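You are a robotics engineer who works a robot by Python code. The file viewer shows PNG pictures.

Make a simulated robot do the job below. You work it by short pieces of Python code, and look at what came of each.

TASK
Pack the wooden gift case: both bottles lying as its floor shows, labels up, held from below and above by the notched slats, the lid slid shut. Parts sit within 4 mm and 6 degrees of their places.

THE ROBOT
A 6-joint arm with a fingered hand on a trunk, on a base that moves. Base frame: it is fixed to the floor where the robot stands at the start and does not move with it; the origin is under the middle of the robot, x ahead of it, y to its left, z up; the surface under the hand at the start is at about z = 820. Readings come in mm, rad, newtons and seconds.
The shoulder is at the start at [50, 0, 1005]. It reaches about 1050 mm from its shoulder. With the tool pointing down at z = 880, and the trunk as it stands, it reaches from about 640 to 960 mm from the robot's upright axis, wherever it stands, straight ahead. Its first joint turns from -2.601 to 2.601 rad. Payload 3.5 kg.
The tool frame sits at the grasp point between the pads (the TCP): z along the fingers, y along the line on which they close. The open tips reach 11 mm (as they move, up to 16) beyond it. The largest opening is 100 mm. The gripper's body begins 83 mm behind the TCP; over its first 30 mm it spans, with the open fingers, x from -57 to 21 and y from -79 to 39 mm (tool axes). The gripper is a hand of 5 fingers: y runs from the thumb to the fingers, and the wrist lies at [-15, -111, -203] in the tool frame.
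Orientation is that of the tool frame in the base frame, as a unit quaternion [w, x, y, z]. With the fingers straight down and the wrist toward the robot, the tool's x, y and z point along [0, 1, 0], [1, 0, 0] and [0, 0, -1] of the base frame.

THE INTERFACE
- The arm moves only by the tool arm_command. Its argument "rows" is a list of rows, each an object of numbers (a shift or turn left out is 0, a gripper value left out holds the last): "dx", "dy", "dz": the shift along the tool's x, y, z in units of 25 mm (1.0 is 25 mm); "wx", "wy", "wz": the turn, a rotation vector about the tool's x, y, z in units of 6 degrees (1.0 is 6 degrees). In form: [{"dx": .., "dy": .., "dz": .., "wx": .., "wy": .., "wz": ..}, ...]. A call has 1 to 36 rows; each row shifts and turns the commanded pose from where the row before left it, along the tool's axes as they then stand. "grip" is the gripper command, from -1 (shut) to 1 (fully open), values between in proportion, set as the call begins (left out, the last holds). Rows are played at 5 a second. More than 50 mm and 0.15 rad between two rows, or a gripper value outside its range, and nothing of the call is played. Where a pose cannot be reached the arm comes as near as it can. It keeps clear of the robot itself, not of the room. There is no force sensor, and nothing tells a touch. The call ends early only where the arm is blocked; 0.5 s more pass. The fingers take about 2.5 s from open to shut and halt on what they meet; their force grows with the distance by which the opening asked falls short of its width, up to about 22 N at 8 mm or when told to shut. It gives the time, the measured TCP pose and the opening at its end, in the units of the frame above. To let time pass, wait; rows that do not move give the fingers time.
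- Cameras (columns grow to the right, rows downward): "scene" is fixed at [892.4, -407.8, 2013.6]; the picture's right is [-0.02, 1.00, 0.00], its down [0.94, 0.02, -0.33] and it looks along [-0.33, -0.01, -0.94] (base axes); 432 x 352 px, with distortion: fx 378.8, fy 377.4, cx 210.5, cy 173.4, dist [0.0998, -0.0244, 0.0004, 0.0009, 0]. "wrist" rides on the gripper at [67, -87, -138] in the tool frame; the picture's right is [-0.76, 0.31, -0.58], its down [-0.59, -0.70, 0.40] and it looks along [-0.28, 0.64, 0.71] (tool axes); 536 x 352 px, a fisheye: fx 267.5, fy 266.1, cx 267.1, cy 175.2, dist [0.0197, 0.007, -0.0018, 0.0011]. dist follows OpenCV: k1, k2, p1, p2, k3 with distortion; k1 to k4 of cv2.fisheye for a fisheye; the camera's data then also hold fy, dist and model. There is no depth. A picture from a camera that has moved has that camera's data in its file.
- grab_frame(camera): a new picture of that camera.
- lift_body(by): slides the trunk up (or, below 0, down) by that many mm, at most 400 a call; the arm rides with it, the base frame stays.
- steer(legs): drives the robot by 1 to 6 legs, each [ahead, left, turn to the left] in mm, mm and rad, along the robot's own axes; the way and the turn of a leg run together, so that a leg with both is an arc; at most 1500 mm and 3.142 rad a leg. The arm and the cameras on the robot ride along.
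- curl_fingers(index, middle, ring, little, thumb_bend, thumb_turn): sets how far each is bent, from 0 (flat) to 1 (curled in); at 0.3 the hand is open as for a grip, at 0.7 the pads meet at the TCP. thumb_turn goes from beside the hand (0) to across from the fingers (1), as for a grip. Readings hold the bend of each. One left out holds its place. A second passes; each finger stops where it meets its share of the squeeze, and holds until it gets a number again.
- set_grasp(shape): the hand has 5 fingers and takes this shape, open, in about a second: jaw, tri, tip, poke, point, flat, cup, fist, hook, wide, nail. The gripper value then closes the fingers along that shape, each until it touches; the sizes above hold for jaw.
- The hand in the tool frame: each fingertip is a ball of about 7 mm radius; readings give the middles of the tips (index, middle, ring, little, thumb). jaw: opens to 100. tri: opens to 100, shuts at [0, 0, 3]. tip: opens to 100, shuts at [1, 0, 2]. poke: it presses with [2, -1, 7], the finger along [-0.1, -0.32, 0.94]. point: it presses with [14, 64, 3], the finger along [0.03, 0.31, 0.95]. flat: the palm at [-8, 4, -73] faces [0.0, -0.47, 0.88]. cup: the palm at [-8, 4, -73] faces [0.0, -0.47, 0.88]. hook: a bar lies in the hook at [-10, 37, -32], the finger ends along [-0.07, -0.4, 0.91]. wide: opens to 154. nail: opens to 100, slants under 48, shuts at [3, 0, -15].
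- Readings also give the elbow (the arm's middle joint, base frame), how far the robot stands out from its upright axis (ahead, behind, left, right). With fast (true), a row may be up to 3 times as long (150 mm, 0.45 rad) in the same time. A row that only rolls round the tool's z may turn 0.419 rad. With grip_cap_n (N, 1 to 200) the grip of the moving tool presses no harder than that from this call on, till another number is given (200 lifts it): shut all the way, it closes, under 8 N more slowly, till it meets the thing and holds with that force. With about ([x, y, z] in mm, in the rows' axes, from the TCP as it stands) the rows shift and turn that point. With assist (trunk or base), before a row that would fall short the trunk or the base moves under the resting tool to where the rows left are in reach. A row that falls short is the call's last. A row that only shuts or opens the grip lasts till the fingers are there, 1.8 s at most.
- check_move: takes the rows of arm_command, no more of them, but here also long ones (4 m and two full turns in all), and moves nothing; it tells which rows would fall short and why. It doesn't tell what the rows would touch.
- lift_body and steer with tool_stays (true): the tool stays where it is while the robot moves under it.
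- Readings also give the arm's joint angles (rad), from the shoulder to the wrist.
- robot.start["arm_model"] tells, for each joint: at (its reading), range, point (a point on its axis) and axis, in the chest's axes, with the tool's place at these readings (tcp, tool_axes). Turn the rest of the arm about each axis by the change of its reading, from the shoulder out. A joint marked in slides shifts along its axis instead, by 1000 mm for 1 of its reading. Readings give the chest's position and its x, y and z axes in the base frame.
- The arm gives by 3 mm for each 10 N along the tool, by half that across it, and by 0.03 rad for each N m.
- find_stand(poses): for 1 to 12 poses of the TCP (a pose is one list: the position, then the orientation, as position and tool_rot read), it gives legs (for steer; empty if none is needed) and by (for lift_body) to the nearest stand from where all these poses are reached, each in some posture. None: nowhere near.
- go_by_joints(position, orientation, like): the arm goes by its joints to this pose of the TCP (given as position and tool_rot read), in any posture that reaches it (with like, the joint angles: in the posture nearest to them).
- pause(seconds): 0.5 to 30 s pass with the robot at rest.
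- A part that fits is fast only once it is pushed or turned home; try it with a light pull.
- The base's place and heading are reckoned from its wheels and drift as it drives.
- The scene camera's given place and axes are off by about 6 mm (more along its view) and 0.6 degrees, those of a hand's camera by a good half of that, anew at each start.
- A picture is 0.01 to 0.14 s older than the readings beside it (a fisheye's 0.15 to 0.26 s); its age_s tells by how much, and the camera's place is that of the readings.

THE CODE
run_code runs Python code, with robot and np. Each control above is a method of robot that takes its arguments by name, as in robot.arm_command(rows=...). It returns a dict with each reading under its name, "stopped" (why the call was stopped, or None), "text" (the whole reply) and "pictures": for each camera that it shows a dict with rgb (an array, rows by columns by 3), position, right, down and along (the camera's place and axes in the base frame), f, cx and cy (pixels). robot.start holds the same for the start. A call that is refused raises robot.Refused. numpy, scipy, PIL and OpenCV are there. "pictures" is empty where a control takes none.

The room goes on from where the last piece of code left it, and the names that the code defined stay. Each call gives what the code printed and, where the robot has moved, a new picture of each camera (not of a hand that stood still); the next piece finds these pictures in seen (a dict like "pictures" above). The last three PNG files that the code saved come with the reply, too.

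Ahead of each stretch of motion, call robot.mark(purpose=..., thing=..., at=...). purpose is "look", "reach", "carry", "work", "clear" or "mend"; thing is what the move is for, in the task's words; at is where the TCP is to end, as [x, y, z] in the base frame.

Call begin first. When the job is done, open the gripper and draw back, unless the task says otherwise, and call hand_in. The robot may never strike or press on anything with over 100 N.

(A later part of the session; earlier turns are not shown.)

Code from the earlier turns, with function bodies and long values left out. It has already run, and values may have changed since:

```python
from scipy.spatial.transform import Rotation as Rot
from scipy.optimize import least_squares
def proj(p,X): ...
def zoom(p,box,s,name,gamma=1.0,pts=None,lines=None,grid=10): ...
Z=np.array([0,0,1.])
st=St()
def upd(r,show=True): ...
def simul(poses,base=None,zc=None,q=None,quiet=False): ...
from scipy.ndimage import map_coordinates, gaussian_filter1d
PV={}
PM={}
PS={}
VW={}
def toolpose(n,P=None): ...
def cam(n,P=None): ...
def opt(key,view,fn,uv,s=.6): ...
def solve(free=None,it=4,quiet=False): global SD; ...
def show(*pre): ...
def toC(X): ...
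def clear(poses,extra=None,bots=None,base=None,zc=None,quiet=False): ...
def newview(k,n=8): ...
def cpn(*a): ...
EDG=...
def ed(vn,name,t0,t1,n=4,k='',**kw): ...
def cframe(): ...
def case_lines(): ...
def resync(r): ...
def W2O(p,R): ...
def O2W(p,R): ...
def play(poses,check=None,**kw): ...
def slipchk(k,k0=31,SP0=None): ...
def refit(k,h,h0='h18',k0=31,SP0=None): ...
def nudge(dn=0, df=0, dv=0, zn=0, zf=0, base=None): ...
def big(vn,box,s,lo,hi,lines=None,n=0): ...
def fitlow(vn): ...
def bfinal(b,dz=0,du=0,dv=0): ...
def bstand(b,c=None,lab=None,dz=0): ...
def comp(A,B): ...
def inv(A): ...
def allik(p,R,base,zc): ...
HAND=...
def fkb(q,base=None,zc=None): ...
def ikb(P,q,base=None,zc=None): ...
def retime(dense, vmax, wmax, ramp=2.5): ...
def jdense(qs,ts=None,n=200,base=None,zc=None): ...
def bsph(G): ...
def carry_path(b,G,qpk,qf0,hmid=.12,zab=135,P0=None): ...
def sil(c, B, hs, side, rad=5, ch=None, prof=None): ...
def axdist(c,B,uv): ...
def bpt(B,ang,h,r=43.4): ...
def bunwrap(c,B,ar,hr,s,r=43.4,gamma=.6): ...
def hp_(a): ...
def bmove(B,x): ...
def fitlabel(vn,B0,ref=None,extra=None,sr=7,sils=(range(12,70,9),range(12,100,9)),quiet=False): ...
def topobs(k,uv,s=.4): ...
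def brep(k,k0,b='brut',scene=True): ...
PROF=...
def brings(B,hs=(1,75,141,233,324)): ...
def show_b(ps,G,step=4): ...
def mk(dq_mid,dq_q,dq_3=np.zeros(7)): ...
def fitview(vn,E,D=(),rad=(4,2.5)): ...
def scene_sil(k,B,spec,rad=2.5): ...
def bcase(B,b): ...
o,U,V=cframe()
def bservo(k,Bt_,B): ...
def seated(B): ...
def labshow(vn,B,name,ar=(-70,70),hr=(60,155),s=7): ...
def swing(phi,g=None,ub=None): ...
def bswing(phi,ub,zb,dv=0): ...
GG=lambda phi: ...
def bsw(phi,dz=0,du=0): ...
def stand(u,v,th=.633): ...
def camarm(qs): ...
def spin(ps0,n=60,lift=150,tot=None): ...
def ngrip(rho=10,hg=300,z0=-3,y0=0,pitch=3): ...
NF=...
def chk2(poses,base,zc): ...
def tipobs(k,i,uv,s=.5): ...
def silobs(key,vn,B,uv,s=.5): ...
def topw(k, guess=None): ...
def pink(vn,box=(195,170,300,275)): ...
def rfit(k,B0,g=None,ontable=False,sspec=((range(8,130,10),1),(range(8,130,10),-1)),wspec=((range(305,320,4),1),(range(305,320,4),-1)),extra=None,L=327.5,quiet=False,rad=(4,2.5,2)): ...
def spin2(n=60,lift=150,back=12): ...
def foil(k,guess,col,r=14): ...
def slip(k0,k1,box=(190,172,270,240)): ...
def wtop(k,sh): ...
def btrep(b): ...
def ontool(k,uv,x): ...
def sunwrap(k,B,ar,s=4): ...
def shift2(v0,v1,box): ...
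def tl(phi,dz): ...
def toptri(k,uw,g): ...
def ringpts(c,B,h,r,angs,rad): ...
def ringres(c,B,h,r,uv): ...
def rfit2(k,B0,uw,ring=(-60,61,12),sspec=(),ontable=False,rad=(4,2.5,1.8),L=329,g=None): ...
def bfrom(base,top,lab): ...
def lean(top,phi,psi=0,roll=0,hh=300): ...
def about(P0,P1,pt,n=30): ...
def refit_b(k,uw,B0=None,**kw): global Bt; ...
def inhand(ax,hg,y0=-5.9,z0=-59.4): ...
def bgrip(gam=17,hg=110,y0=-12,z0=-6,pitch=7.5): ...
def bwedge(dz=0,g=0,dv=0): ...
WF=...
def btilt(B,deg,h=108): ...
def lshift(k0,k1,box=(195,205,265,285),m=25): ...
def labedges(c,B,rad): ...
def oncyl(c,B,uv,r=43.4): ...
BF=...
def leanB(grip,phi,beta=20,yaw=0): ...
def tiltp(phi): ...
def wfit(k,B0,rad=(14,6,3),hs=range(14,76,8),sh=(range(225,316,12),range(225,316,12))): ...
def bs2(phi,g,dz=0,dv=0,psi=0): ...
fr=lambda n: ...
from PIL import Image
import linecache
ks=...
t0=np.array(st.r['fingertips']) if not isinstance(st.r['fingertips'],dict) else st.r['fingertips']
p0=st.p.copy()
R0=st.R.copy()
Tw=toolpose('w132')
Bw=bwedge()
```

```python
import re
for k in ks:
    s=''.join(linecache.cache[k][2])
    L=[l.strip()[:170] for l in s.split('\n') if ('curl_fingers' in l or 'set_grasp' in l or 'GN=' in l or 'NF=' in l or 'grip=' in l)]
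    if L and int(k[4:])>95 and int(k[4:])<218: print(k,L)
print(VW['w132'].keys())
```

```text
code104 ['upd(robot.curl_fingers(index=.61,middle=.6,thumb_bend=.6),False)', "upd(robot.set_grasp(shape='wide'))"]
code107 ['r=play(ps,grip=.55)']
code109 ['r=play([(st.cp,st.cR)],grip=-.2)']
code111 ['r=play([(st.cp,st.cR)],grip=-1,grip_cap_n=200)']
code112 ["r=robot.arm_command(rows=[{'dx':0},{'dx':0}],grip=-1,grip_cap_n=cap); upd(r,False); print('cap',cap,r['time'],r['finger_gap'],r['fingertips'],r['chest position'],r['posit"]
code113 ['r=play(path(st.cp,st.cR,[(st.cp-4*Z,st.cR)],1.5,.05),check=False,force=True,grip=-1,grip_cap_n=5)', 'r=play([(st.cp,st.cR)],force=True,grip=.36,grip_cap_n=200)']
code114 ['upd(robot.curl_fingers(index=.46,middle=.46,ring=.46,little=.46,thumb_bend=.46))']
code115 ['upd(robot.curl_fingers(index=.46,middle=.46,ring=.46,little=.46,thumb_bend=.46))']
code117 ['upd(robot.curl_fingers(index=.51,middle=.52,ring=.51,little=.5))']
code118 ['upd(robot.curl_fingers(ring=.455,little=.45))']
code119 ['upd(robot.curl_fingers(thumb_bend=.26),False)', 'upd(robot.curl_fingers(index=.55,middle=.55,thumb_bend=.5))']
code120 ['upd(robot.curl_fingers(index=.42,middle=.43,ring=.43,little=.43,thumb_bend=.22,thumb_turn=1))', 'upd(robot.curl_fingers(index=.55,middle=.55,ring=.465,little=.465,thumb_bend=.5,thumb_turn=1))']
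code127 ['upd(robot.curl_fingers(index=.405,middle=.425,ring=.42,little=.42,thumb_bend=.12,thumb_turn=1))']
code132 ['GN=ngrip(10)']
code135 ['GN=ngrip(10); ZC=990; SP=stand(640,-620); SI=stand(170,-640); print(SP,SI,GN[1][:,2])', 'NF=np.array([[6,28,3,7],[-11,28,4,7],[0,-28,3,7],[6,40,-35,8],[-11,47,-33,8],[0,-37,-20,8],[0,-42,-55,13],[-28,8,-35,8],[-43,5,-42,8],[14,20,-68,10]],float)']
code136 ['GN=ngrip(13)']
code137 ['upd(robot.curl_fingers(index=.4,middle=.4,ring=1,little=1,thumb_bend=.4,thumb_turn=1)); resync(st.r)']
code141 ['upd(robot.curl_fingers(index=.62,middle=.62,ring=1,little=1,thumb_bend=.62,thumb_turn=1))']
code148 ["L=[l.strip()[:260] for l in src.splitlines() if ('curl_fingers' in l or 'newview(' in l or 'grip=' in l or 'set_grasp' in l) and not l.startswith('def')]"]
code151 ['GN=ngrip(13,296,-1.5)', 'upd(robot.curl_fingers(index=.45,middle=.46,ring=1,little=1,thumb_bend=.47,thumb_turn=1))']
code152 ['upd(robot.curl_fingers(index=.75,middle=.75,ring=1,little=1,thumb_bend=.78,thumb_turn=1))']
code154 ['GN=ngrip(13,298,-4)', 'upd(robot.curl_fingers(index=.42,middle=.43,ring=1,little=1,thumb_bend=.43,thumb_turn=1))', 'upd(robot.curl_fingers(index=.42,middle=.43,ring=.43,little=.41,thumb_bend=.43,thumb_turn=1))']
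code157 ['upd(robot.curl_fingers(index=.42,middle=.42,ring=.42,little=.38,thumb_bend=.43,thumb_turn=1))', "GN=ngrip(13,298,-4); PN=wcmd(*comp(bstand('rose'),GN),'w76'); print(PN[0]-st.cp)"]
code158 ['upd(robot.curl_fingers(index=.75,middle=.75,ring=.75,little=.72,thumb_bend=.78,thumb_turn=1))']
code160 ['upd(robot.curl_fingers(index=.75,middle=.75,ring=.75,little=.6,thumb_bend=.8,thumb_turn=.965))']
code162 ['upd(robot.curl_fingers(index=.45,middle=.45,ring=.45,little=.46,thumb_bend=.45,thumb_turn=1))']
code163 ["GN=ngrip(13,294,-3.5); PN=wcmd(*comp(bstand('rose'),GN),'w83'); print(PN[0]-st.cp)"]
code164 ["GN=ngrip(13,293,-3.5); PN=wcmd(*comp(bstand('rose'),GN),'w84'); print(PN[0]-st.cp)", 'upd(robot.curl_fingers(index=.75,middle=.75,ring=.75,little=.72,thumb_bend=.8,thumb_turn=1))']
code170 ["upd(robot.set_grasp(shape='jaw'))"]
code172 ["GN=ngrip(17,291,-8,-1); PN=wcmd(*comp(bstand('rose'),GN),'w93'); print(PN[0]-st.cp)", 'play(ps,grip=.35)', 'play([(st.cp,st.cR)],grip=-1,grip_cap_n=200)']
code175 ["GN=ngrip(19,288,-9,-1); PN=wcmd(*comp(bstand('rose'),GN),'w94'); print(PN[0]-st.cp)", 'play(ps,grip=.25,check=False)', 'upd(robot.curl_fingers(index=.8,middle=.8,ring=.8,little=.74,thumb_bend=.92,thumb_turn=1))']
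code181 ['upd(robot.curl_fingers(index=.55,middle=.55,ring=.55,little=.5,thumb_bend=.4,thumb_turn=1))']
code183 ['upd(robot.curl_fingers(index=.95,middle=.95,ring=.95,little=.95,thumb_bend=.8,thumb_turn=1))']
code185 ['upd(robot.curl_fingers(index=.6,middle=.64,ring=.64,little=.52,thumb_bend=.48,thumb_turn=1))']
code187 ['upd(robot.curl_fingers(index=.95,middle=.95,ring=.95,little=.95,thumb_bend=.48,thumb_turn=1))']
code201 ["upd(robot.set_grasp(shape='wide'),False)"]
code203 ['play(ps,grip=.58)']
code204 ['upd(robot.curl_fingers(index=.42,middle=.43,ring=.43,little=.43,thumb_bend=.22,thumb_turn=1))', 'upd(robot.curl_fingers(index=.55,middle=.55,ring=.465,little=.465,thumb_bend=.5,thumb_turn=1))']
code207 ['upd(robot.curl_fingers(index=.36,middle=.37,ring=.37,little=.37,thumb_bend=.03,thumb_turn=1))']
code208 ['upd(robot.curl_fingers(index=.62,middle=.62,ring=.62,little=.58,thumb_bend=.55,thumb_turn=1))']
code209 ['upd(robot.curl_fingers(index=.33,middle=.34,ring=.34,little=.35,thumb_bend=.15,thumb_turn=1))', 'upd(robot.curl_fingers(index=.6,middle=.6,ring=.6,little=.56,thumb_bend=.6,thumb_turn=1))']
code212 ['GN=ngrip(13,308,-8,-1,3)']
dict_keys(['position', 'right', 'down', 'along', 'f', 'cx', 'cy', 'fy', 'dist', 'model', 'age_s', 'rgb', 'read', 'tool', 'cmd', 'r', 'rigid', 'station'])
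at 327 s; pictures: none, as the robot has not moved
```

```python
for k in range(66,112):
    v=VW.get('w%d'%k)
    if v is None: continue
    r=v['r']; print(k,np.round(r['bend'],2).tolist(),np.round(r['fingertips']).astype(int).tolist())
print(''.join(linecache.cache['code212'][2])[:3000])
```

```text
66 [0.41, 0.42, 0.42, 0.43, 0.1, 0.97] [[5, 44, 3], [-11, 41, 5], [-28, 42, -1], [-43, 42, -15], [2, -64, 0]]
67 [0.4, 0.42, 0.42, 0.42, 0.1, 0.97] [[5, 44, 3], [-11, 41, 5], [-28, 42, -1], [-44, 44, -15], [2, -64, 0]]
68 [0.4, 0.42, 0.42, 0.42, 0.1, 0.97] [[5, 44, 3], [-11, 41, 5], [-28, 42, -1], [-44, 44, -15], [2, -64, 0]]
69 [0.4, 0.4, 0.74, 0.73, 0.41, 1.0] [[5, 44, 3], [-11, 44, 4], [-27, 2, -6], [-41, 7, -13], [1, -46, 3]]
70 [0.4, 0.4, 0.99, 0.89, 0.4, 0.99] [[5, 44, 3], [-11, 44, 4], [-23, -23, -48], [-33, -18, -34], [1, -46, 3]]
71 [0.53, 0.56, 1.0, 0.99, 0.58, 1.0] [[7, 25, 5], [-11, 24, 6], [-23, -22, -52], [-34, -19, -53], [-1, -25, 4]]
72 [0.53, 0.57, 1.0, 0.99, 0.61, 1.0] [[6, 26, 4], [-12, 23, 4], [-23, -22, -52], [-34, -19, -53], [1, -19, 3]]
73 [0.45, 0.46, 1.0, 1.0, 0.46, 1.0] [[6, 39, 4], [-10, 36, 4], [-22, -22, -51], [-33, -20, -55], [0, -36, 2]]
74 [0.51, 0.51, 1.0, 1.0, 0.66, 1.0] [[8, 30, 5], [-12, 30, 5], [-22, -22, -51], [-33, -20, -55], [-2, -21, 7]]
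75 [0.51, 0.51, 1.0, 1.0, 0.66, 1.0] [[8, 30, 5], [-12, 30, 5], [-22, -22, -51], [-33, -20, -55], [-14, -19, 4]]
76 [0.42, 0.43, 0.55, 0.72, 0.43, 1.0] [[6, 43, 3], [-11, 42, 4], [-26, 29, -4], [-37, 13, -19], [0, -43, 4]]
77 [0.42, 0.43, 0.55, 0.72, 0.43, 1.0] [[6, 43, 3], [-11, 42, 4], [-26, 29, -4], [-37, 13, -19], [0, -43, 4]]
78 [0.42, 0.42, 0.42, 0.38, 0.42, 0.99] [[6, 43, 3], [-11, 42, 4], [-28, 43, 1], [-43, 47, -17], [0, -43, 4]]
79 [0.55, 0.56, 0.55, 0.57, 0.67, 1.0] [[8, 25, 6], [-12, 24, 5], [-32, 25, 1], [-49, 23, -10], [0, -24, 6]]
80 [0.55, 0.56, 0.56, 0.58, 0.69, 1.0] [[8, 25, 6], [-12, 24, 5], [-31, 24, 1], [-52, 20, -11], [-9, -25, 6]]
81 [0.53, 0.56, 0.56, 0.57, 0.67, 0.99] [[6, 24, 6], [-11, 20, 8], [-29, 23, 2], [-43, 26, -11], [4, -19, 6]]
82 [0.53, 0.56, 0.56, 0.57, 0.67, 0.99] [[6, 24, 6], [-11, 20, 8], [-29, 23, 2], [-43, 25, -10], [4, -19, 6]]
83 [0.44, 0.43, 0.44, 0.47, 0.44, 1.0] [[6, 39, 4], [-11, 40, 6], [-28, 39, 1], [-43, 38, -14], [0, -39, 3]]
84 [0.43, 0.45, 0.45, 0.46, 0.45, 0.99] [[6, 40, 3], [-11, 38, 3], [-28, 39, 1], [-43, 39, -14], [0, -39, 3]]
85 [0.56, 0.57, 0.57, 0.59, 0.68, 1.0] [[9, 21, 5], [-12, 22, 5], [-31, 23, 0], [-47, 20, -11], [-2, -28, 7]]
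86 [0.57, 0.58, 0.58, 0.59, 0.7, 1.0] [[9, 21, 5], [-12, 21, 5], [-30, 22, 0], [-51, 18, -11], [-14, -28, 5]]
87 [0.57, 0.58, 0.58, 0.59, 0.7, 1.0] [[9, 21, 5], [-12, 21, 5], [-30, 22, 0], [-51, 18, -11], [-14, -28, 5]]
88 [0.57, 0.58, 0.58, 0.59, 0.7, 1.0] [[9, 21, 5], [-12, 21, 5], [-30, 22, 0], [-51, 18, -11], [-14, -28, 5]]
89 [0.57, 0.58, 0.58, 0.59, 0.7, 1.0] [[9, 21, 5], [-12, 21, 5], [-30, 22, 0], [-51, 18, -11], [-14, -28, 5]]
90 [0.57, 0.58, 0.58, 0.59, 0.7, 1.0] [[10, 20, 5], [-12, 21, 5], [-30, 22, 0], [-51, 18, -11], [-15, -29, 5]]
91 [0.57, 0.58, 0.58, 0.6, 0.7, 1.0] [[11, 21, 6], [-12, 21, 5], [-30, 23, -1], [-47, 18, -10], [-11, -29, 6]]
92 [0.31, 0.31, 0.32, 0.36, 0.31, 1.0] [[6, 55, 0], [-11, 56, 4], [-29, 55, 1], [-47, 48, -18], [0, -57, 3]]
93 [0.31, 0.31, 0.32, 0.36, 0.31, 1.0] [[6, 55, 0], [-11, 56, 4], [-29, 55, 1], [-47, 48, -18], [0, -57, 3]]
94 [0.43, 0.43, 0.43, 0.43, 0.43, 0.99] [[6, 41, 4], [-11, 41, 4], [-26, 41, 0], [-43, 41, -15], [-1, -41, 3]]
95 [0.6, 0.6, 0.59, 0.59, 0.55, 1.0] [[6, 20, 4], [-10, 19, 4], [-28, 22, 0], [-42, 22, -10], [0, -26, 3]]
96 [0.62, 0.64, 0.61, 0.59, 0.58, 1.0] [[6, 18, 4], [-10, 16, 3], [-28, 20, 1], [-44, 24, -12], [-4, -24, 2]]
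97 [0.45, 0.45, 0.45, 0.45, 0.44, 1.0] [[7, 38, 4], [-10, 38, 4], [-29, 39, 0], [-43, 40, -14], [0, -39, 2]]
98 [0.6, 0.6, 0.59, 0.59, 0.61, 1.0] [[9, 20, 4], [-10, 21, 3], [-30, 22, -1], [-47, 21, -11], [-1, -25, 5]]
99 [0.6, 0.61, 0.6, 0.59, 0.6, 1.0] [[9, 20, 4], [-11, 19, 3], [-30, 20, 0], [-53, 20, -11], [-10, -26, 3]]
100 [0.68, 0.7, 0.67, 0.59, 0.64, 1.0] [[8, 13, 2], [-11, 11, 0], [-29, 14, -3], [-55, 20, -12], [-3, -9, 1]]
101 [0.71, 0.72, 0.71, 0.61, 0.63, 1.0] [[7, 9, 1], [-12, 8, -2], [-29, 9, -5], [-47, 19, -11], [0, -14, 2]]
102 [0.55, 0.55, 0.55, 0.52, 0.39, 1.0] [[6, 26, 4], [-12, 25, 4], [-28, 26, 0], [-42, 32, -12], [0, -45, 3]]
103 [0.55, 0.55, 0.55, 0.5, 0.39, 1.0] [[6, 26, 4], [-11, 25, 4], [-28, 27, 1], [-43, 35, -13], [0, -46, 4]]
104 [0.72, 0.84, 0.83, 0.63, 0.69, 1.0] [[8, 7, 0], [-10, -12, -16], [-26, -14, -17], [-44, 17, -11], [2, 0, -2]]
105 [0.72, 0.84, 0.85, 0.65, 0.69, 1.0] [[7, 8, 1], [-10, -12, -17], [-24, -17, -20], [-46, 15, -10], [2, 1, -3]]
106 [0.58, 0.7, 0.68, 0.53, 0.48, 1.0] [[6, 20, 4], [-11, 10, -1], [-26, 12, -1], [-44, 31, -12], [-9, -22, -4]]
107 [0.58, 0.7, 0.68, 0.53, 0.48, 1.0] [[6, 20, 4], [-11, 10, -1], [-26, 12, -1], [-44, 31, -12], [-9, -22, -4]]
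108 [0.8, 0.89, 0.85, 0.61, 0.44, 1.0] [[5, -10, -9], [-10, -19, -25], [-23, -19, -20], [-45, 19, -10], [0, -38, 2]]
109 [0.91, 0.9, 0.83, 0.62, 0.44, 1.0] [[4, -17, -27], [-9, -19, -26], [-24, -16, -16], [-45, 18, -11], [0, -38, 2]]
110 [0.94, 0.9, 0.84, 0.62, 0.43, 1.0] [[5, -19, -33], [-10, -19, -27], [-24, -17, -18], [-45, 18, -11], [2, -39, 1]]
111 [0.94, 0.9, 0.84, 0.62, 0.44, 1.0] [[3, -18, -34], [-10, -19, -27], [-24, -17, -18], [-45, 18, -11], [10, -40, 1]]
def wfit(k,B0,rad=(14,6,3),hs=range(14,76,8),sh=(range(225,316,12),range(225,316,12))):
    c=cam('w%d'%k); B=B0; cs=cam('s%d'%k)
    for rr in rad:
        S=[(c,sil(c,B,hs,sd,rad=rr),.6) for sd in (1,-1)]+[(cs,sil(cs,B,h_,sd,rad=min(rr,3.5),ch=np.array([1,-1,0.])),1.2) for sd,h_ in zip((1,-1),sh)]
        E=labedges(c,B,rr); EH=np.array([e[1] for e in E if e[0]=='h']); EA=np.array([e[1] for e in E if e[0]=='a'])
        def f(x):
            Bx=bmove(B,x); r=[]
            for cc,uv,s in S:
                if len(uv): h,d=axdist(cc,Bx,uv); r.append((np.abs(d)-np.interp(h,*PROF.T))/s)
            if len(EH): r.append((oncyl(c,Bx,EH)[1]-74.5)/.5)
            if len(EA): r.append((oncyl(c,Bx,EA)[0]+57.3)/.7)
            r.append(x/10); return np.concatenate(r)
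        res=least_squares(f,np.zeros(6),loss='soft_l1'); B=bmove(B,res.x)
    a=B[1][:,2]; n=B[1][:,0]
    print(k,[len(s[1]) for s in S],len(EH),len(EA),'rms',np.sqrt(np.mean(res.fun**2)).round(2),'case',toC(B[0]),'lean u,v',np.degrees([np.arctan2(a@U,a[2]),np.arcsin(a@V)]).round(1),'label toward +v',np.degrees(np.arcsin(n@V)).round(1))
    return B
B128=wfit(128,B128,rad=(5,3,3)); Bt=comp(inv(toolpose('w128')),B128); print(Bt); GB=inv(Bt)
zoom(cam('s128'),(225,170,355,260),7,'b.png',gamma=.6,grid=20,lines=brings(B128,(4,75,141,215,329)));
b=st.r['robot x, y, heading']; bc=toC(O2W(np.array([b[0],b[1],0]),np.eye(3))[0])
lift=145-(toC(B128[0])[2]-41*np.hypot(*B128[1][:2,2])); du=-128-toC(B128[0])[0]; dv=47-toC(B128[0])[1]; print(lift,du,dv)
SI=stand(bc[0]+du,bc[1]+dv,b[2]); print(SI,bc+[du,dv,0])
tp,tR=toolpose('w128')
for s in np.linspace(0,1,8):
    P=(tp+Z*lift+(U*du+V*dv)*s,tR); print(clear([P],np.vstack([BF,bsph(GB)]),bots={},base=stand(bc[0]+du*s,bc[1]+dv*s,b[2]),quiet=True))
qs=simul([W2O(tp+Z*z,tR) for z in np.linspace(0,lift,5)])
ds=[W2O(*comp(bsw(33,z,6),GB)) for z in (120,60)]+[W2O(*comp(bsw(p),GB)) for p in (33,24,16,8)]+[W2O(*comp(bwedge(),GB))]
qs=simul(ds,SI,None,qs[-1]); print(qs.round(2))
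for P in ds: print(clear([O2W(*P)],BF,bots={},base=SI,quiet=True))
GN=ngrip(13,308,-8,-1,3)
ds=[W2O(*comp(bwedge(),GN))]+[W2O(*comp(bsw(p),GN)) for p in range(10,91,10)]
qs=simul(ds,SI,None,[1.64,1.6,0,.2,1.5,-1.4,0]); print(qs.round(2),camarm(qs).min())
at 327 s; pictures: none, as the robot has not moved
```

```python
PROF2=np.vstack([PROF[:-2],[[322.5,20],[328.5,17]]])
def bdist(X,B):
    L=(X[:,:3]-B[0])@B[1]; hs=np.arange(0,329,2.); rs=np.interp(hs,*PROF2.T); rho=np.hypot(L[:,0],L[:,1])
    d=np.hypot(np.maximum(rho[:,None]-rs,0),L[:,2:3]-hs).min(1); ins=(L[:,2]>0)&(L[:,2]<328)
    d=np.where(ins&(d<1.01),rho-np.interp(L[:,2],*PROF2.T),d); return d-X[:,3]
def clb(posesW,S,Bs,base=None,zc=None):
    base=st.r['robot x, y, heading'] if base is None else base; zc=st.r['chest position'][2] if zc is None else zc
    sh=O2W(np.array([base[0]+50*np.cos(base[2]),base[1]+50*np.sin(base[2]),zc]),np.eye(3))[0]; out={}
    for i,(p,R) in enumerate(posesW):
        w=p+R@HAND[0,:3]; dv=(sh-w)/np.linalg.norm(sh-w)
        parts={'hand':np.c_[p+HAND[:,:3]@R.T,HAND[:,3]],'fing':np.c_[p+S[:,:3]@R.T,S[:,3]],'arm':np.array([np.r_[w+dv*t,52 if t<130 else 70] for t in range(40,460,40)])}
        for n,X in parts.items():
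            for b,B in Bs.items():
                d=bdist(X,B); k=n+'/'+b
                if k not in out or d.min()<out[k][0]: out[k]=(round(float(d.min()),1),i,int(d.argmin()))
    print({k:v for k,v in out.items() if v[0]<60}); return out
o,U,V=cframe()
Bbr=bfinal('brut'); Bw=bwedge()
OB=np.array([[6,53,1,7],[-11,52,4,7],[-28,52,0,7],[-43,50,-18,7],[0,-66,0,8],[6,48,-35,9],[-11,54,-33,9],[-28,48,-35,9],[0,-66,-22,11],[0,-47,-52,13],[10,36,-78,12]],float)
ON=np.array([[6,44,3,7],[-11,44,4,7],[-28,44,0,7],[0,-46,3,7],[6,46,-35,8],[-11,51,-33,8],[-28,46,-35,8],[0,-48,-20,9],[0,-44,-55,13],[-43,15,-30,7],[14,20,-68,10]],float)
GN=ngrip(13,308,-6.5,-1,3)
PN=W2O(*comp(Bw,GN)); q0=np.array(st.r['joint angles'])
qN=ikb(PN,[1.77,1.49,0,.28,1.53,-1.5,-.11]); print(qN)
for back in (40,60,80,100):
    P=(PN[0]-PN[1][:,2]*back,PN[1]); print(back,ikb(P,qN),toC(O2W(*P)[0]))
for back,up in ((40,3),(70,12),(90,40),(90,100),(90,180)):
    P=(st.cp-st.cR[:,2]*back+Z*up,st.cR); print(back,up,ikb(P,q0),toC(O2W(*P)[0])); clear([O2W(*P)],OB,bots={}); clb([O2W(*P)],OB,{'rose':Bw,'brut':Bbr})
print(np.round([PN[1][:,2]@U,PN[1][:,2]@V],2))
```

```text
[ 1.76  1.49  0.    0.27  1.54 -1.48 -0.11]
40 [ 1.81  1.5   0.    0.3   1.53 -1.52 -0.1 ] [-162.62   42.25  336.92]
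60 [ 1.83  1.5   0.    0.31  1.53 -1.54 -0.1 ] [-182.08   37.75  337.97]
80 [ 1.85  1.5   0.    0.32  1.53 -1.56 -0.1 ] [-201.54   33.26  339.02]
100 [ 1.87  1.51  0.    0.33  1.53 -1.58 -0.1 ] [-221.     28.77  340.06]
40 3 [ 1.8   1.27  0.    0.25  1.45 -1.64  2.83] [-130.16   11.74  136.08]
{'hand/case': (4.9, 0, 3), 'hand/table': (60.1, 0, 9), 'held/case': (15.6, 0, 10)}
{'hand/rose': (40.0, 0, 8), 'hand/brut': (45.8, 0, 8), 'fing/rose': (17.6, 0, 1), 'fing/brut': (43.4, 0, 10)}
70 12 [ 1.84  1.28  0.    0.23  1.44 -1.68  2.83] [-136.05  -17.59  147.24]
{'hand/case': (6.5, 0, 3), 'held/case': (2.7, 0, 10)}
{'fing/rose': (35.8, 0, 1), 'fing/brut': (54.4, 0, 5)}
90 40 [ 1.87  1.31  0.    0.21  1.44 -1.71  2.87] [-139.99  -37.13  176.68]
{'hand/case': (35.6, 0, 8), 'held/case': (33.6, 0, 10)}
{'fing/rose': (52.6, 0, 1)}
90 100 [ 1.87  1.4   0.    0.2   1.45 -1.72  2.95] [-140.01  -37.1   236.68]
{}
{}
90 180 [ 1.87  1.52  0.    0.19  1.47 -1.73  3.07] [-140.05  -37.05  316.68]
{}
{}
[0.98 0.2 ]
at 327 s; pictures: none, as the robot has not moved
```

```python
Pa=(st.cp-st.cR[:,2]*35+Z*5,st.cR); Pb=(st.cp-st.cR[:,2]*70+Z*22,st.cR)
qa=ikb(Pa,q0); qb=ikb(Pb,q0); qs0=ikb((st.cp,st.cR),q0)
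Ppre=(PN[0]-PN[1][:,2]*45,PN[1]); qpre=ikb(Ppre,qN)
for q7 in np.linspace(2.84,-.1,7):
    q=qb.copy(); q[6]=q7; P=fkb(q); print(round(q7,2),toC(O2W(*P)[0]),np.round([P[1][:,2]@U,P[1][:,2]@V,P[1][2,2]],2))
print(qs0,qa,qb,qpre)
```

```text
2.84 [-136.11  -17.5   157.46] [ 0.22  0.97 -0.07]
2.35 [-136.89  -14.2   174.88] [0.29 0.93 0.21]
1.86 [-132.03  -17.37  191.65] [0.43 0.79 0.43]
1.37 [-122.67  -26.26  203.83] [0.61 0.59 0.52]
0.88 [-111.    -38.78  208.54] [0.8  0.37 0.48]
0.39 [-99.79 -51.97 204.69] [0.94 0.18 0.31]
-0.1 [-91.66 -62.75 193.17] [1.   0.07 0.04]
[ 1.76  1.27  0.    0.27  1.47 -1.59  2.84] [ 1.8   1.27  0.    0.25  1.46 -1.63  2.83] [ 1.84  1.29  0.    0.23  1.44 -1.68  2.85] [ 1.81  1.5   0.    0.3   1.53 -1.53 -0.1 ]
at 327 s; pictures: none, as the robot has not moved
```

```python
robot.mark(purpose='clear',thing='rosé bottle',at=Pb[0].tolist())
upd(robot.curl_fingers(index=.33,middle=.34,ring=.34,little=.35,thumb_bend=.06,thumb_turn=1))
newview(134)
print('bottle top shift',shift2('s133','s134',(78,114,112,150)),'label',shift2('w133','w134',(222,262,256,300)),'corner',shift2('w133','w134',(150,300,200,335)))
zoom(cam('s134'),(60,90,180,200),8,'b.png',gamma=.7,grid=20,lines=brings(bwedge(),(141,215,329)));
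zoom(cam('w134'),(140,220,340,350),5,'a.png',0.5,grid=20);
```

```text
t 328.6 stopped None pos [ 502.6 -695.9  951. ] err [-0.43 -1.22 -0.04] rot err deg [-0.22  0.19  0.1 ] gap 103.4
 q [1.752, 1.271, 0.0, 0.269, 1.461, -1.592, 2.834] chest [-80.8, -180.1, 1208.9] base [-80.5, -175.6, 0.665]
 tips [[5.9, 52.3, 0.9], [-11.0, 51.7, 4.3], [-27.9, 51.2, -0.6], [-43.0, 50.1, -19.2], [2.2, -66.1, -0.1]] bend [0.33, 0.34, 0.34, 0.35, 0.05, 0.97]
bottle top shift (array([ 0.1, -0.1]), 0.996) label (array([4., 4.]), 0.916) corner (array([4. , 2.4]), 0.991)
at 329 s; pictures: scene, wrist, b.png, a.png
```

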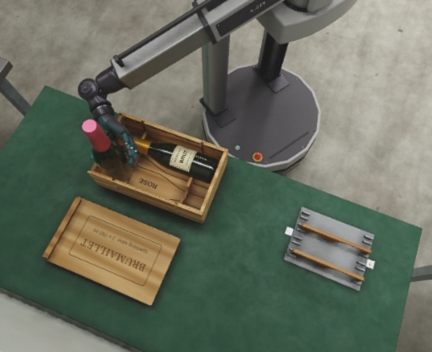

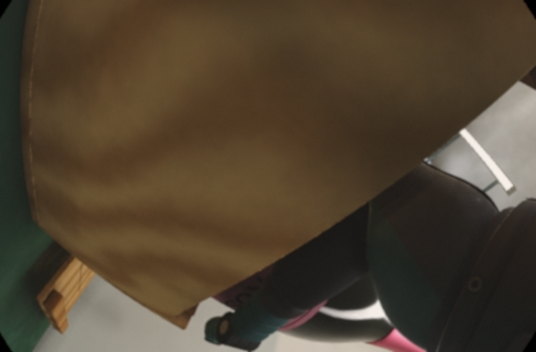

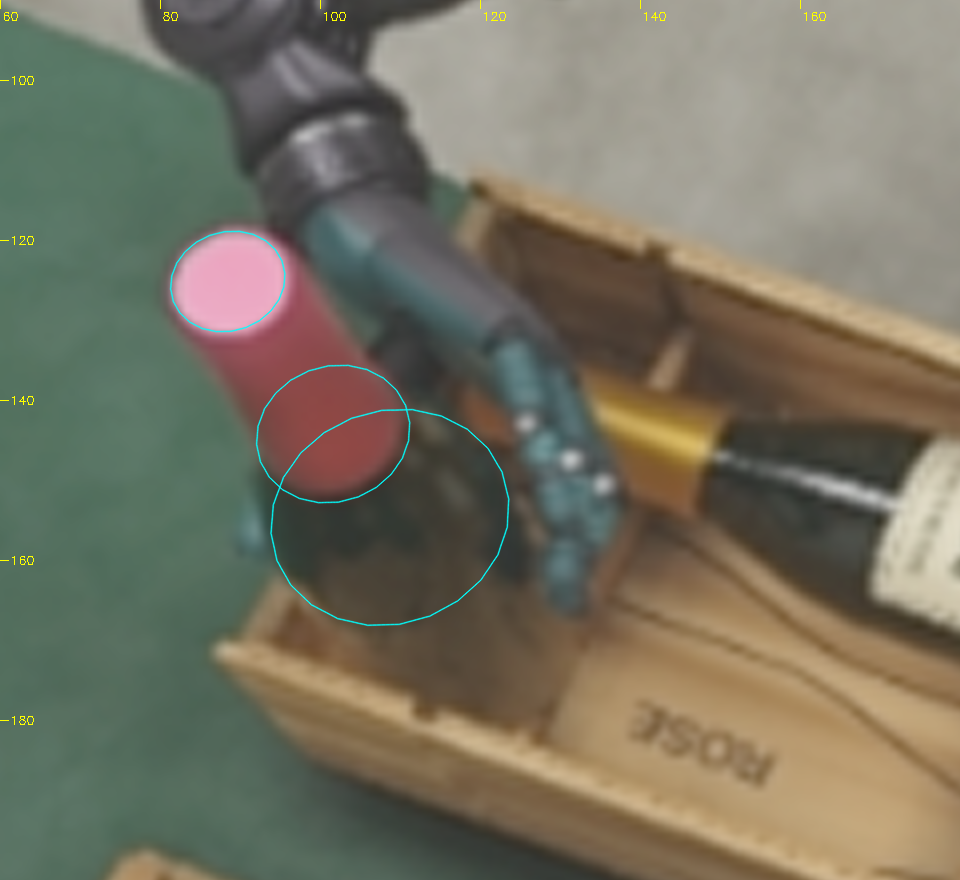

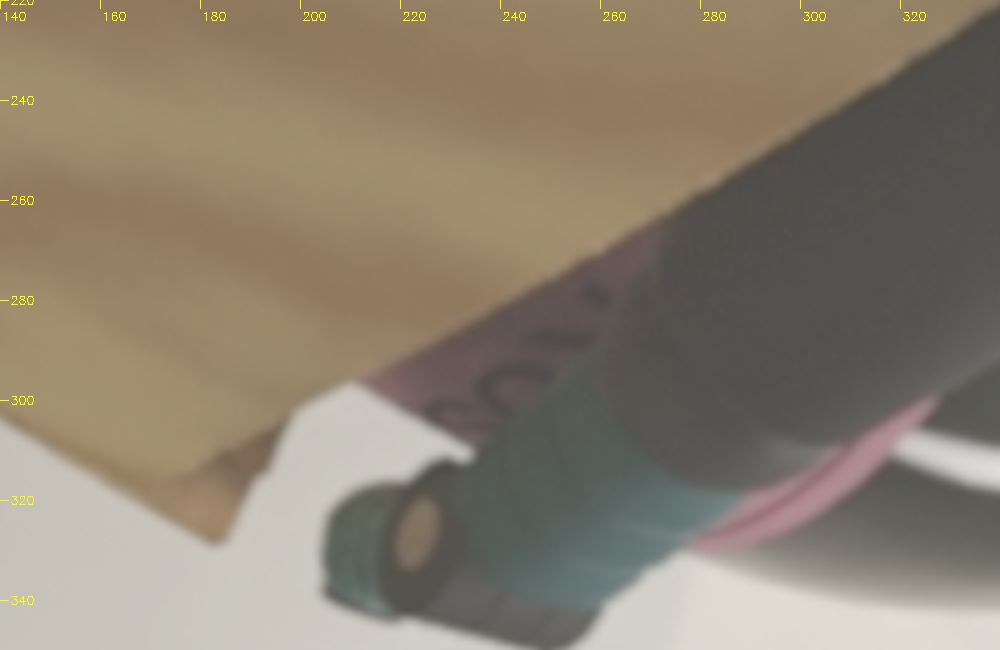

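```python
Pa=(st.cp-st.cR[:,2]*22+Z*8,st.cR); Pb=(st.cp-st.cR[:,2]*62+Z*28,st.cR)
q0=np.array(st.r['joint angles']); qs0=ikb((st.cp,st.cR),q0); qa=ikb(Pa,q0); qb=ikb(Pb,q0)
Ppre=(PN[0]-PN[1][:,2]*52,PN[1]); qpre=ikb(Ppre,qN)
qm=np.array([1.875,1.36,0,.235,1.47,-1.66,2.35]); qm2=np.array([1.885,1.455,0,.28,1.51,-1.6,.9]); qm3=np.array([1.855,1.49,0,.303,1.53,-1.555,.15])
TS=[0,.07,.17,.33,.66,.87,1]
dense=jdense([qs0,qa,qb,qm,qm2,qm3,qpre],TS,240)
dW=[O2W(*p) for p in dense]
clear(dW,OB,bots={}); clb(dW[:80],OB,{'rose':Bw,'brut':Bbr}); clb(dW[80:],np.vstack([OB[:4],ON]),{'rose':Bw,'brut':Bbr})
for i in range(0,240,16):
    P=dW[i]; cpos=P[0]+P[1]@[67,-87,-138]; al=P[1]@[-.28,.64,.71]; tgt=Bw[0]+Z*115-U*43; d=(tgt-cpos)/np.linalg.norm(tgt-cpos)
    print(i,toC(P[0]).round(0),'cam',toC(cpos).round(0),'angle to label',np.degrees(np.arccos(d@al)).round(0))
print(camarm(simul(dense[::6])).min())
```

```text
{'hand/case': (3.3, 0, 8), 'hand/table': (54.2, 0, 9), 'arm/case': (51.3, 0, 0), 'held/case': (11.8, 0, 9)}
{'hand/rose': (2.4, 0, 8), 'hand/brut': (38.5, 0, 3), 'fing/rose': (6.7, 0, 9), 'fing/brut': (35.3, 0, 10)}
{'fing/rose': (12.1, 16, 0)}
0 [-122.   51.  130.] cam [-239.  -71.   78.] angle to label 27.0
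16 [-126.   30.  139.] cam [-243.  -91.   87.] angle to label 27.0
32 [-129.    0.  155.] cam [-246. -121.  103.] angle to label 30.0
48 [-144.  -12.  171.] cam [-261. -133.  118.] angle to label 28.0
64 [-165.  -13.  198.] cam [-290. -125.  145.] angle to label 24.0
80 [-178.  -12.  228.] cam [-314. -112.  178.] angle to label 23.0
96 [-186.   -8.  253.] cam [-332.  -98.  213.] angle to label 24.0
112 [-194.   -4.  277.] cam [-348.  -85.  253.] angle to label 25.0
128 [-201.   -1.  298.] cam [-359.  -78.  294.] angle to label 26.0
144 [-206.    1.  314.] cam [-363.  -77.  331.] angle to label 27.0
160 [-209.    3.  325.] cam [-361.  -80.  360.] angle to label 28.0
176 [-209.    8.  332.] cam [-352.  -82.  383.] angle to label 30.0
192 [-206.   16.  336.] cam [-338.  -82.  399.] angle to label 32.0
208 [-199.   24.  338.] cam [-322.  -83.  407.] angle to label 35.0
224 [-188.   31.  338.] cam [-303.  -81.  411.] angle to label 38.0
n 40 min margins [0.68 0.61 9.   0.11 1.33 0.34 0.15] min|q6| 1.54 end q [ 1.82  1.5   0.    0.3   1.53 -1.54 -0.07] max step [0.01 0.01 0.   0.01 0.   0.02 0.12]
46.588278114885654
at 329 s; pictures: none, as the robot has not moved
```

```python
vm=np.interp(np.arange(81),[0,16,40,80],[9,14,26,32])
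ps=retime([(st.cp,st.cR)]+dense[1:81],vm,.13,2); print(len(ps))
robot.mark(purpose='clear',thing='rosé bottle',at=ps[-1][0].tolist())
play(ps)
robot.mark(purpose='reach',thing='rosé bottle',at=PN[0].tolist())
upd(robot.curl_fingers(index=.39,middle=.4,ring=.4,little=1,thumb_bend=.39,thumb_turn=1))
newview(135)
zoom(cam('w135'),(0,0,536,352),2.3,'a.png',0.7,lines=case_lines()+brings(Bw,(75,141,215)),grid=50);
```

```text
12
t 331.3 stopped None pos [ 424.7 -731.6 1048. ] err [-1.88 -3.55 -0.67] rot err deg [0.13 0.13 0.26] gap 103.5
 q [1.874, 1.363, 0.0, 0.234, 1.466, -1.663, 2.335] chest [-81.1, -180.2, 1208.9] base [-80.5, -175.6, 0.665]
 tips [[5.9, 52.3, 0.9], [-11.0, 51.7, 4.3], [-27.9, 51.2, -0.6], [-43.0, 50.1, -19.2], [2.2, -66.1, -0.1]] bend [0.33, 0.34, 0.34, 0.35, 0.05, 0.97]
t 332.6 stopped None pos [ 424.8 -731.5 1047.9] err [-1.78 -3.45 -0.77] rot err deg [0.28 0.12 0.28] gap 77.3
 q [1.874, 1.363, 0.0, 0.234, 1.466, -1.663, 2.337] chest [-81.0, -180.2, 1208.9] base [-80.5, -175.6, 0.665]
 tips [[5.5, 45.0, 3.1], [-10.5, 45.0, 3.7], [-27.4, 45.8, -0.1], [-44.3, 13.7, -11.5], [0.2, -46.8, 3.3]] bend [0.39, 0.4, 0.4, 0.68, 0.39, 0.99]
at 333 s; pictures: scene, wrist, a.png
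```

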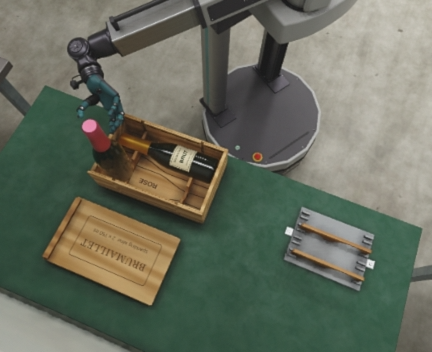

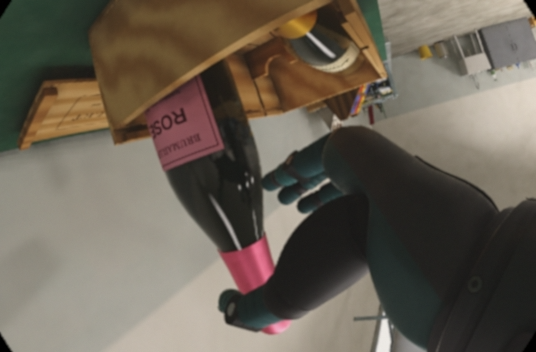

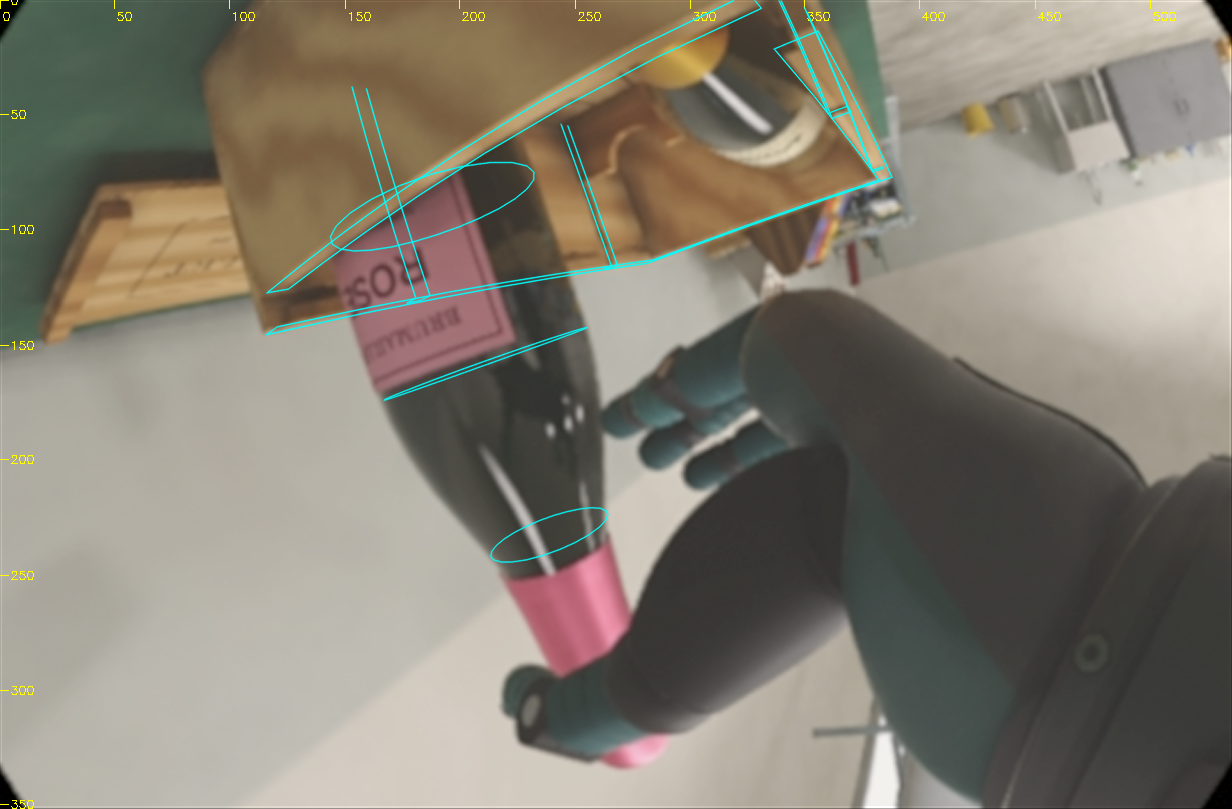

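```python
print(list(EDG.keys()))
a=big('w135',(95,110,145,155),14,0,200); b=big('w135',(355,55,405,100),14,0,200); c=big('w135',(260,90,310,135),14,0,200)
Image.fromarray(np.hstack([a,b,c])).save('a.png')
```

```text
['far', 'near', 'endp', 'endm', 'fari', 'neari', 'endpi', 'endmi', 'lipi', 'g1', 'g0', 'step', 'corner', 'rO', 'rI', 'rB', 'bO', 'bI', 'bB']
at 333 s; pictures: tmp.png
```

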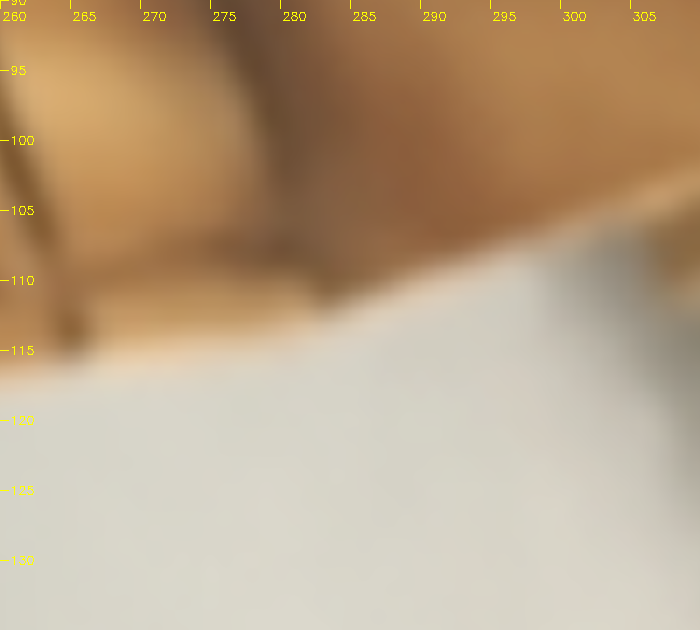

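```python
import gc
OPB=OB.copy()
cands=[d for d in gc.get_objects() if isinstance(d,dict) and 'w131c3' in d]
print(len(cands),[len(d) for d in cands])
```

```text
0 []
at 333 s; pictures: none, as the robot has not moved
```

```python
OB={}
for n in PV:
    if n.startswith(('I2','c4')): PM[n]=PV[n]
for k in 'xy': PS['I2t'+k]=1.5
PS['I2wz']=.2
print({k:EDG[k] for k in EDG})
a=big('w135',(95,110,145,155),9,0,220); b=big('w135',(355,50,405,95),9,0,220); c=big('w135',(315,0,365,45),9,0,220)
a2=big('w135',(95,110,145,155),9,0,220,case_lines()); b2=big('w135',(355,50,405,95),9,0,220,case_lines()); c2=big('w135',(315,0,365,45),9,0,220,case_lines())
Image.fromarray(np.vstack([np.hstack([a,b,c]),np.hstack([a2,b2,c2])])).save('tmp.png')
```

```text
{'far': (('L', 'W', 'H'), ('-L', 'W', 'H')), 'near': (('L', '-W', 'H'), ('-L', '-W', 'H')), 'endp': (('L', 'W', 'H'), ('L', '-W', 'H')), 'endm': (('-L', 'W', 'E'), ('-L', '-W', 'E')), 'fari': (('L', 'W-T', 'H'), ('-L', 'W-T', 'H')), 'neari': (('L', '-W+T', 'H'), ('-L', '-W+T', 'H')), 'endpi': (('L-TE', 'W', 'H'), ('L-TE', '-W', 'H')), 'endmi': (('-L+TE', 'W', 'E'), ('-L+TE', '-W', 'E')), 'lipi': (('L', 'W-T', 'Hl'), ('-L', 'W-T', 'Hl')), 'g1': (('L', 'W-T', 'G1'), ('-L', 'W-T', 'G1')), 'g0': (('L', 'W-T', 'G0'), ('-L', 'W-T', 'G0')), 'step': (('L', 'W-To', 'H'), ('-L', 'W-To', 'H')), 'corner': (('-L+TE', 'W-T', 'F'), ('-L+TE', 'W-T', 'E')), 'rO': (('bo-bl', 'bv+br', 'F'), ('bo-bl+140', 'bv+br', 'F')), 'rI': (('bo-bl', 'bv-br', 'F'), ('bo-bl+140', 'bv-br', 'F')), 'rB': (('bo-bl', 'bv+br', 'F'), ('bo-bl', 'bv-br', 'F')), 'bO': (('bo+bl', '-bv-br', 'F'), ('bo+bl-140', '-bv-br', 'F')), 'bI': (('bo+bl', '-bv+br', 'F'), ('bo+bl-140', '-bv+br', 'F')), 'bB': (('bo+bl', '-bv-br', 'F'), ('bo+bl', '-bv+br', 'F'))}
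at 333 s; pictures: tmp.png
```

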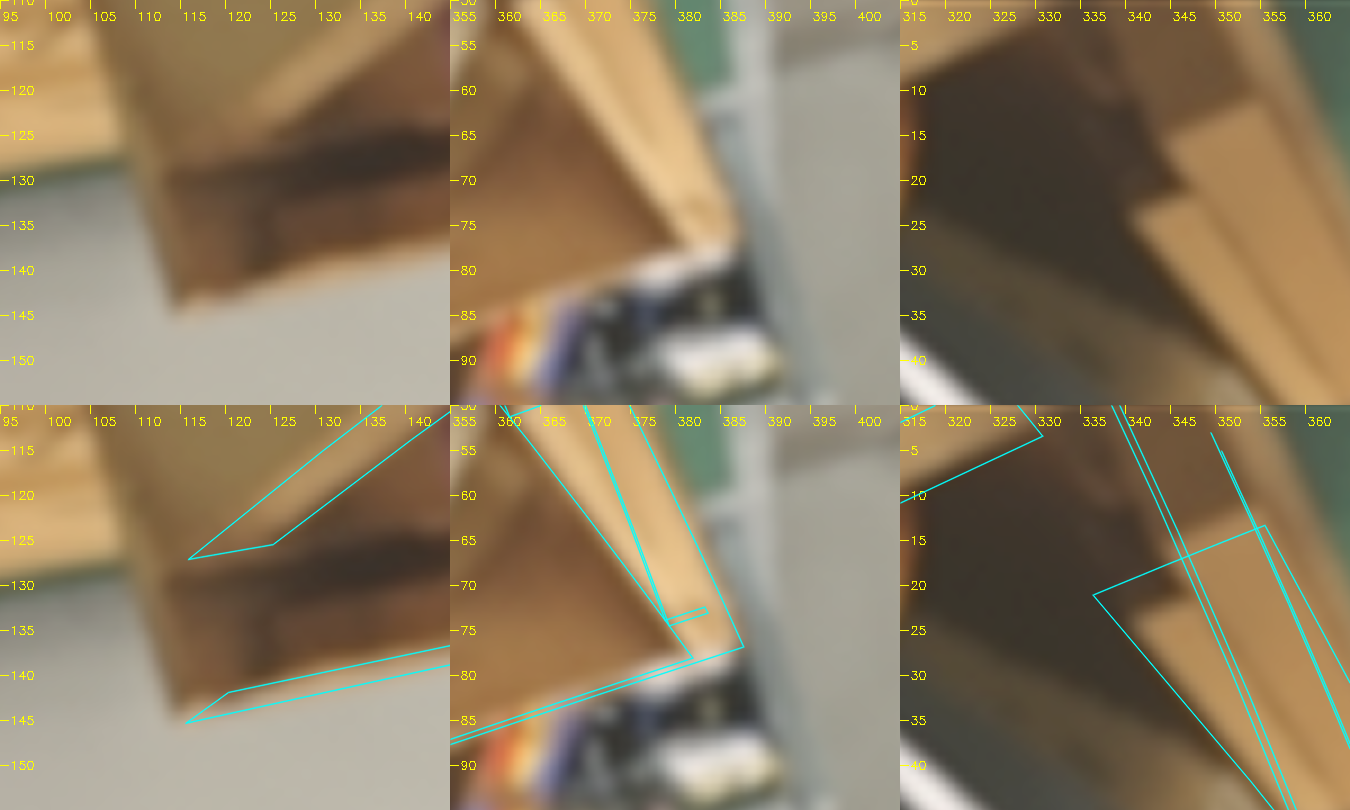

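```python
opt('w135c1','w135',cpn('-L','W','H'),(114,145),.8); opt('w135c2','w135',cpn('L','-W','H'),(387.2,77),.8); opt('w135c3','w135',cpn('-L','-W','H'),(354.8,11.3),.8)
print(len(ed('w135','far',.02,.3,rad=2.5,pol=0)),len(ed('w135','near',.1,.8,rad=3)))
solve(lambda n:n.startswith(('w135','I2tx','I2ty','I2wz'))); show('w135','I2')
def wfit2(k,B0,hs,hpts,apts,rad=(6,3,2.5),sh=(range(225,316,12),range(225,316,12)),sp=10,hedge=140.5):
    c=cam('w%d'%k); B=B0; cs=cam('s%d'%k); im=c['rgb'].astype(float)
    def le(B,rr):
        out=[]
        for kind,pts in (('h',[(a,hedge) for a in hpts]),('a',apts)):
            for a,h in pts:
                q=proj(c,np.array([bpt(B,a+d*(kind=='h'),h+d*(kind=='a')*.7) for d in (-2,0,2)])); t=q[2]-q[0]; n=np.array([-t[1],t[0]])/np.linalg.norm(t)
                off=np.arange(-rr-2,rr+2.01,.125); pp=q[:,None,:]+off[None,:,None]*n
                pr=map_coordinates(im[...,0],[pp[...,1],pp[...,0]],order=1).mean(0); m=np.abs(gaussian_filter1d(pr,6,order=1,mode='nearest')); m[np.abs(off)>rr]=0; i=m.argmax()
                if abs(off[i])<rr-.2: out.append((kind,q[1]+off[i]*n,a))
        return out
    for rr in rad:
        S=[(c,sil(c,B,h_,sd,rad=min(rr,4)),.6) for sd,h_ in zip((1,-1),hs)]+[(cs,sil(cs,B,h_,sd,rad=min(rr,3.5),ch=np.array([1,-1,0.])),1.2) for sd,h_ in zip((1,-1),sh) if len(h_)]
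        E=le(B,rr); EH=np.array([e[1] for e in E if e[0]=='h']); EA=np.array([e[1] for e in E if e[0]=='a']); AA=np.array([e[2] for e in E if e[0]=='a'])
        def f(x):
            Bx=bmove(B,x); r=[]
            for cc,uv,s in S:
                if len(uv): h,d=axdist(cc,Bx,uv); r.append((np.abs(d)-np.interp(h,*PROF.T))/s)
            if len(EH): r.append((oncyl(c,Bx,EH)[1]-hedge)/.5)
            if len(EA): r.append((oncyl(c,Bx,EA)[0]-AA)/.7)
            r.append(x/sp); return np.concatenate(r)
        res=least_squares(f,np.zeros(6),loss='soft_l1'); B=bmove(B,res.x)
    print(k,[len(s[1]) for s in S],len(EH),len(EA),'rms',np.sqrt(np.mean(res.fun**2)).round(2)); brep(B); return B
def brep(B):
    a=B[1][:,2]; n=B[1][:,0]
    print('base',toC(B[0]),'top',toC(B[0]+328.5*a),'lean u,v',np.degrees([np.arctan2(a@U,a[2]),np.arcsin(a@V)]).round(1),'label toward +v',np.degrees(np.arcsin(n@V)).round(1))
print(proj(cam('w135'),np.array([bpt(Bw,57.3,120),bpt(Bw,-57.3,120)])))
sgn=1 if abs(proj(cam('w135'),np.array([bpt(Bw,57.3,120)]))[0,0]-215)<20 else -1
B135=wfit2(135,Bw,[list(range(145,262,9))]*2,[sgn*a for a in range(10,50,6)],[(sgn*57.3,h) for h in range(95,136,6)],rad=(9,4,2.5))
labshow('w135',B135,'a.png');
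zoom(cam('w135'),(120,40,320,340),4,'b.png',0.7,lines=case_lines()+brings(B135,(75,141,215,233,328)),grid=50);
```

```text
4 4
rms 0.57 worst [('w135c2', np.float64(0.9)), ('w135far', np.float64(0.7)), ('w135c1', np.float64(0.4)), ('w135near', np.float64(0.3)), ('w135c3', np.float64(0.2))]
I2tx=-2.39±0.98  I2wx=0.03±0.00  I2ty=-1.30±1.04  I2wy=0.02±0.00  I2tz=-0.85±0.00  I2wz=-1.39±0.10  w135tx=0.64±0.73  w135wx=0.11±0.09  w135ty=1.63±0.74  w135wy=-0.12±0.09  w135tz=1.21±0.35  w135wz=-0.00±0.10
[[159.42 151.62]
 [214.86 124.76]]
135 [13, 12, 8, 8] 7 7 rms 0.37
base [-130.07   48.74   26.3 ] top [-132.6    46.14  354.78] lean u,v [-0.4 -0.5] label toward +v -1.3
at 333 s; pictures: a.png, b.png
```

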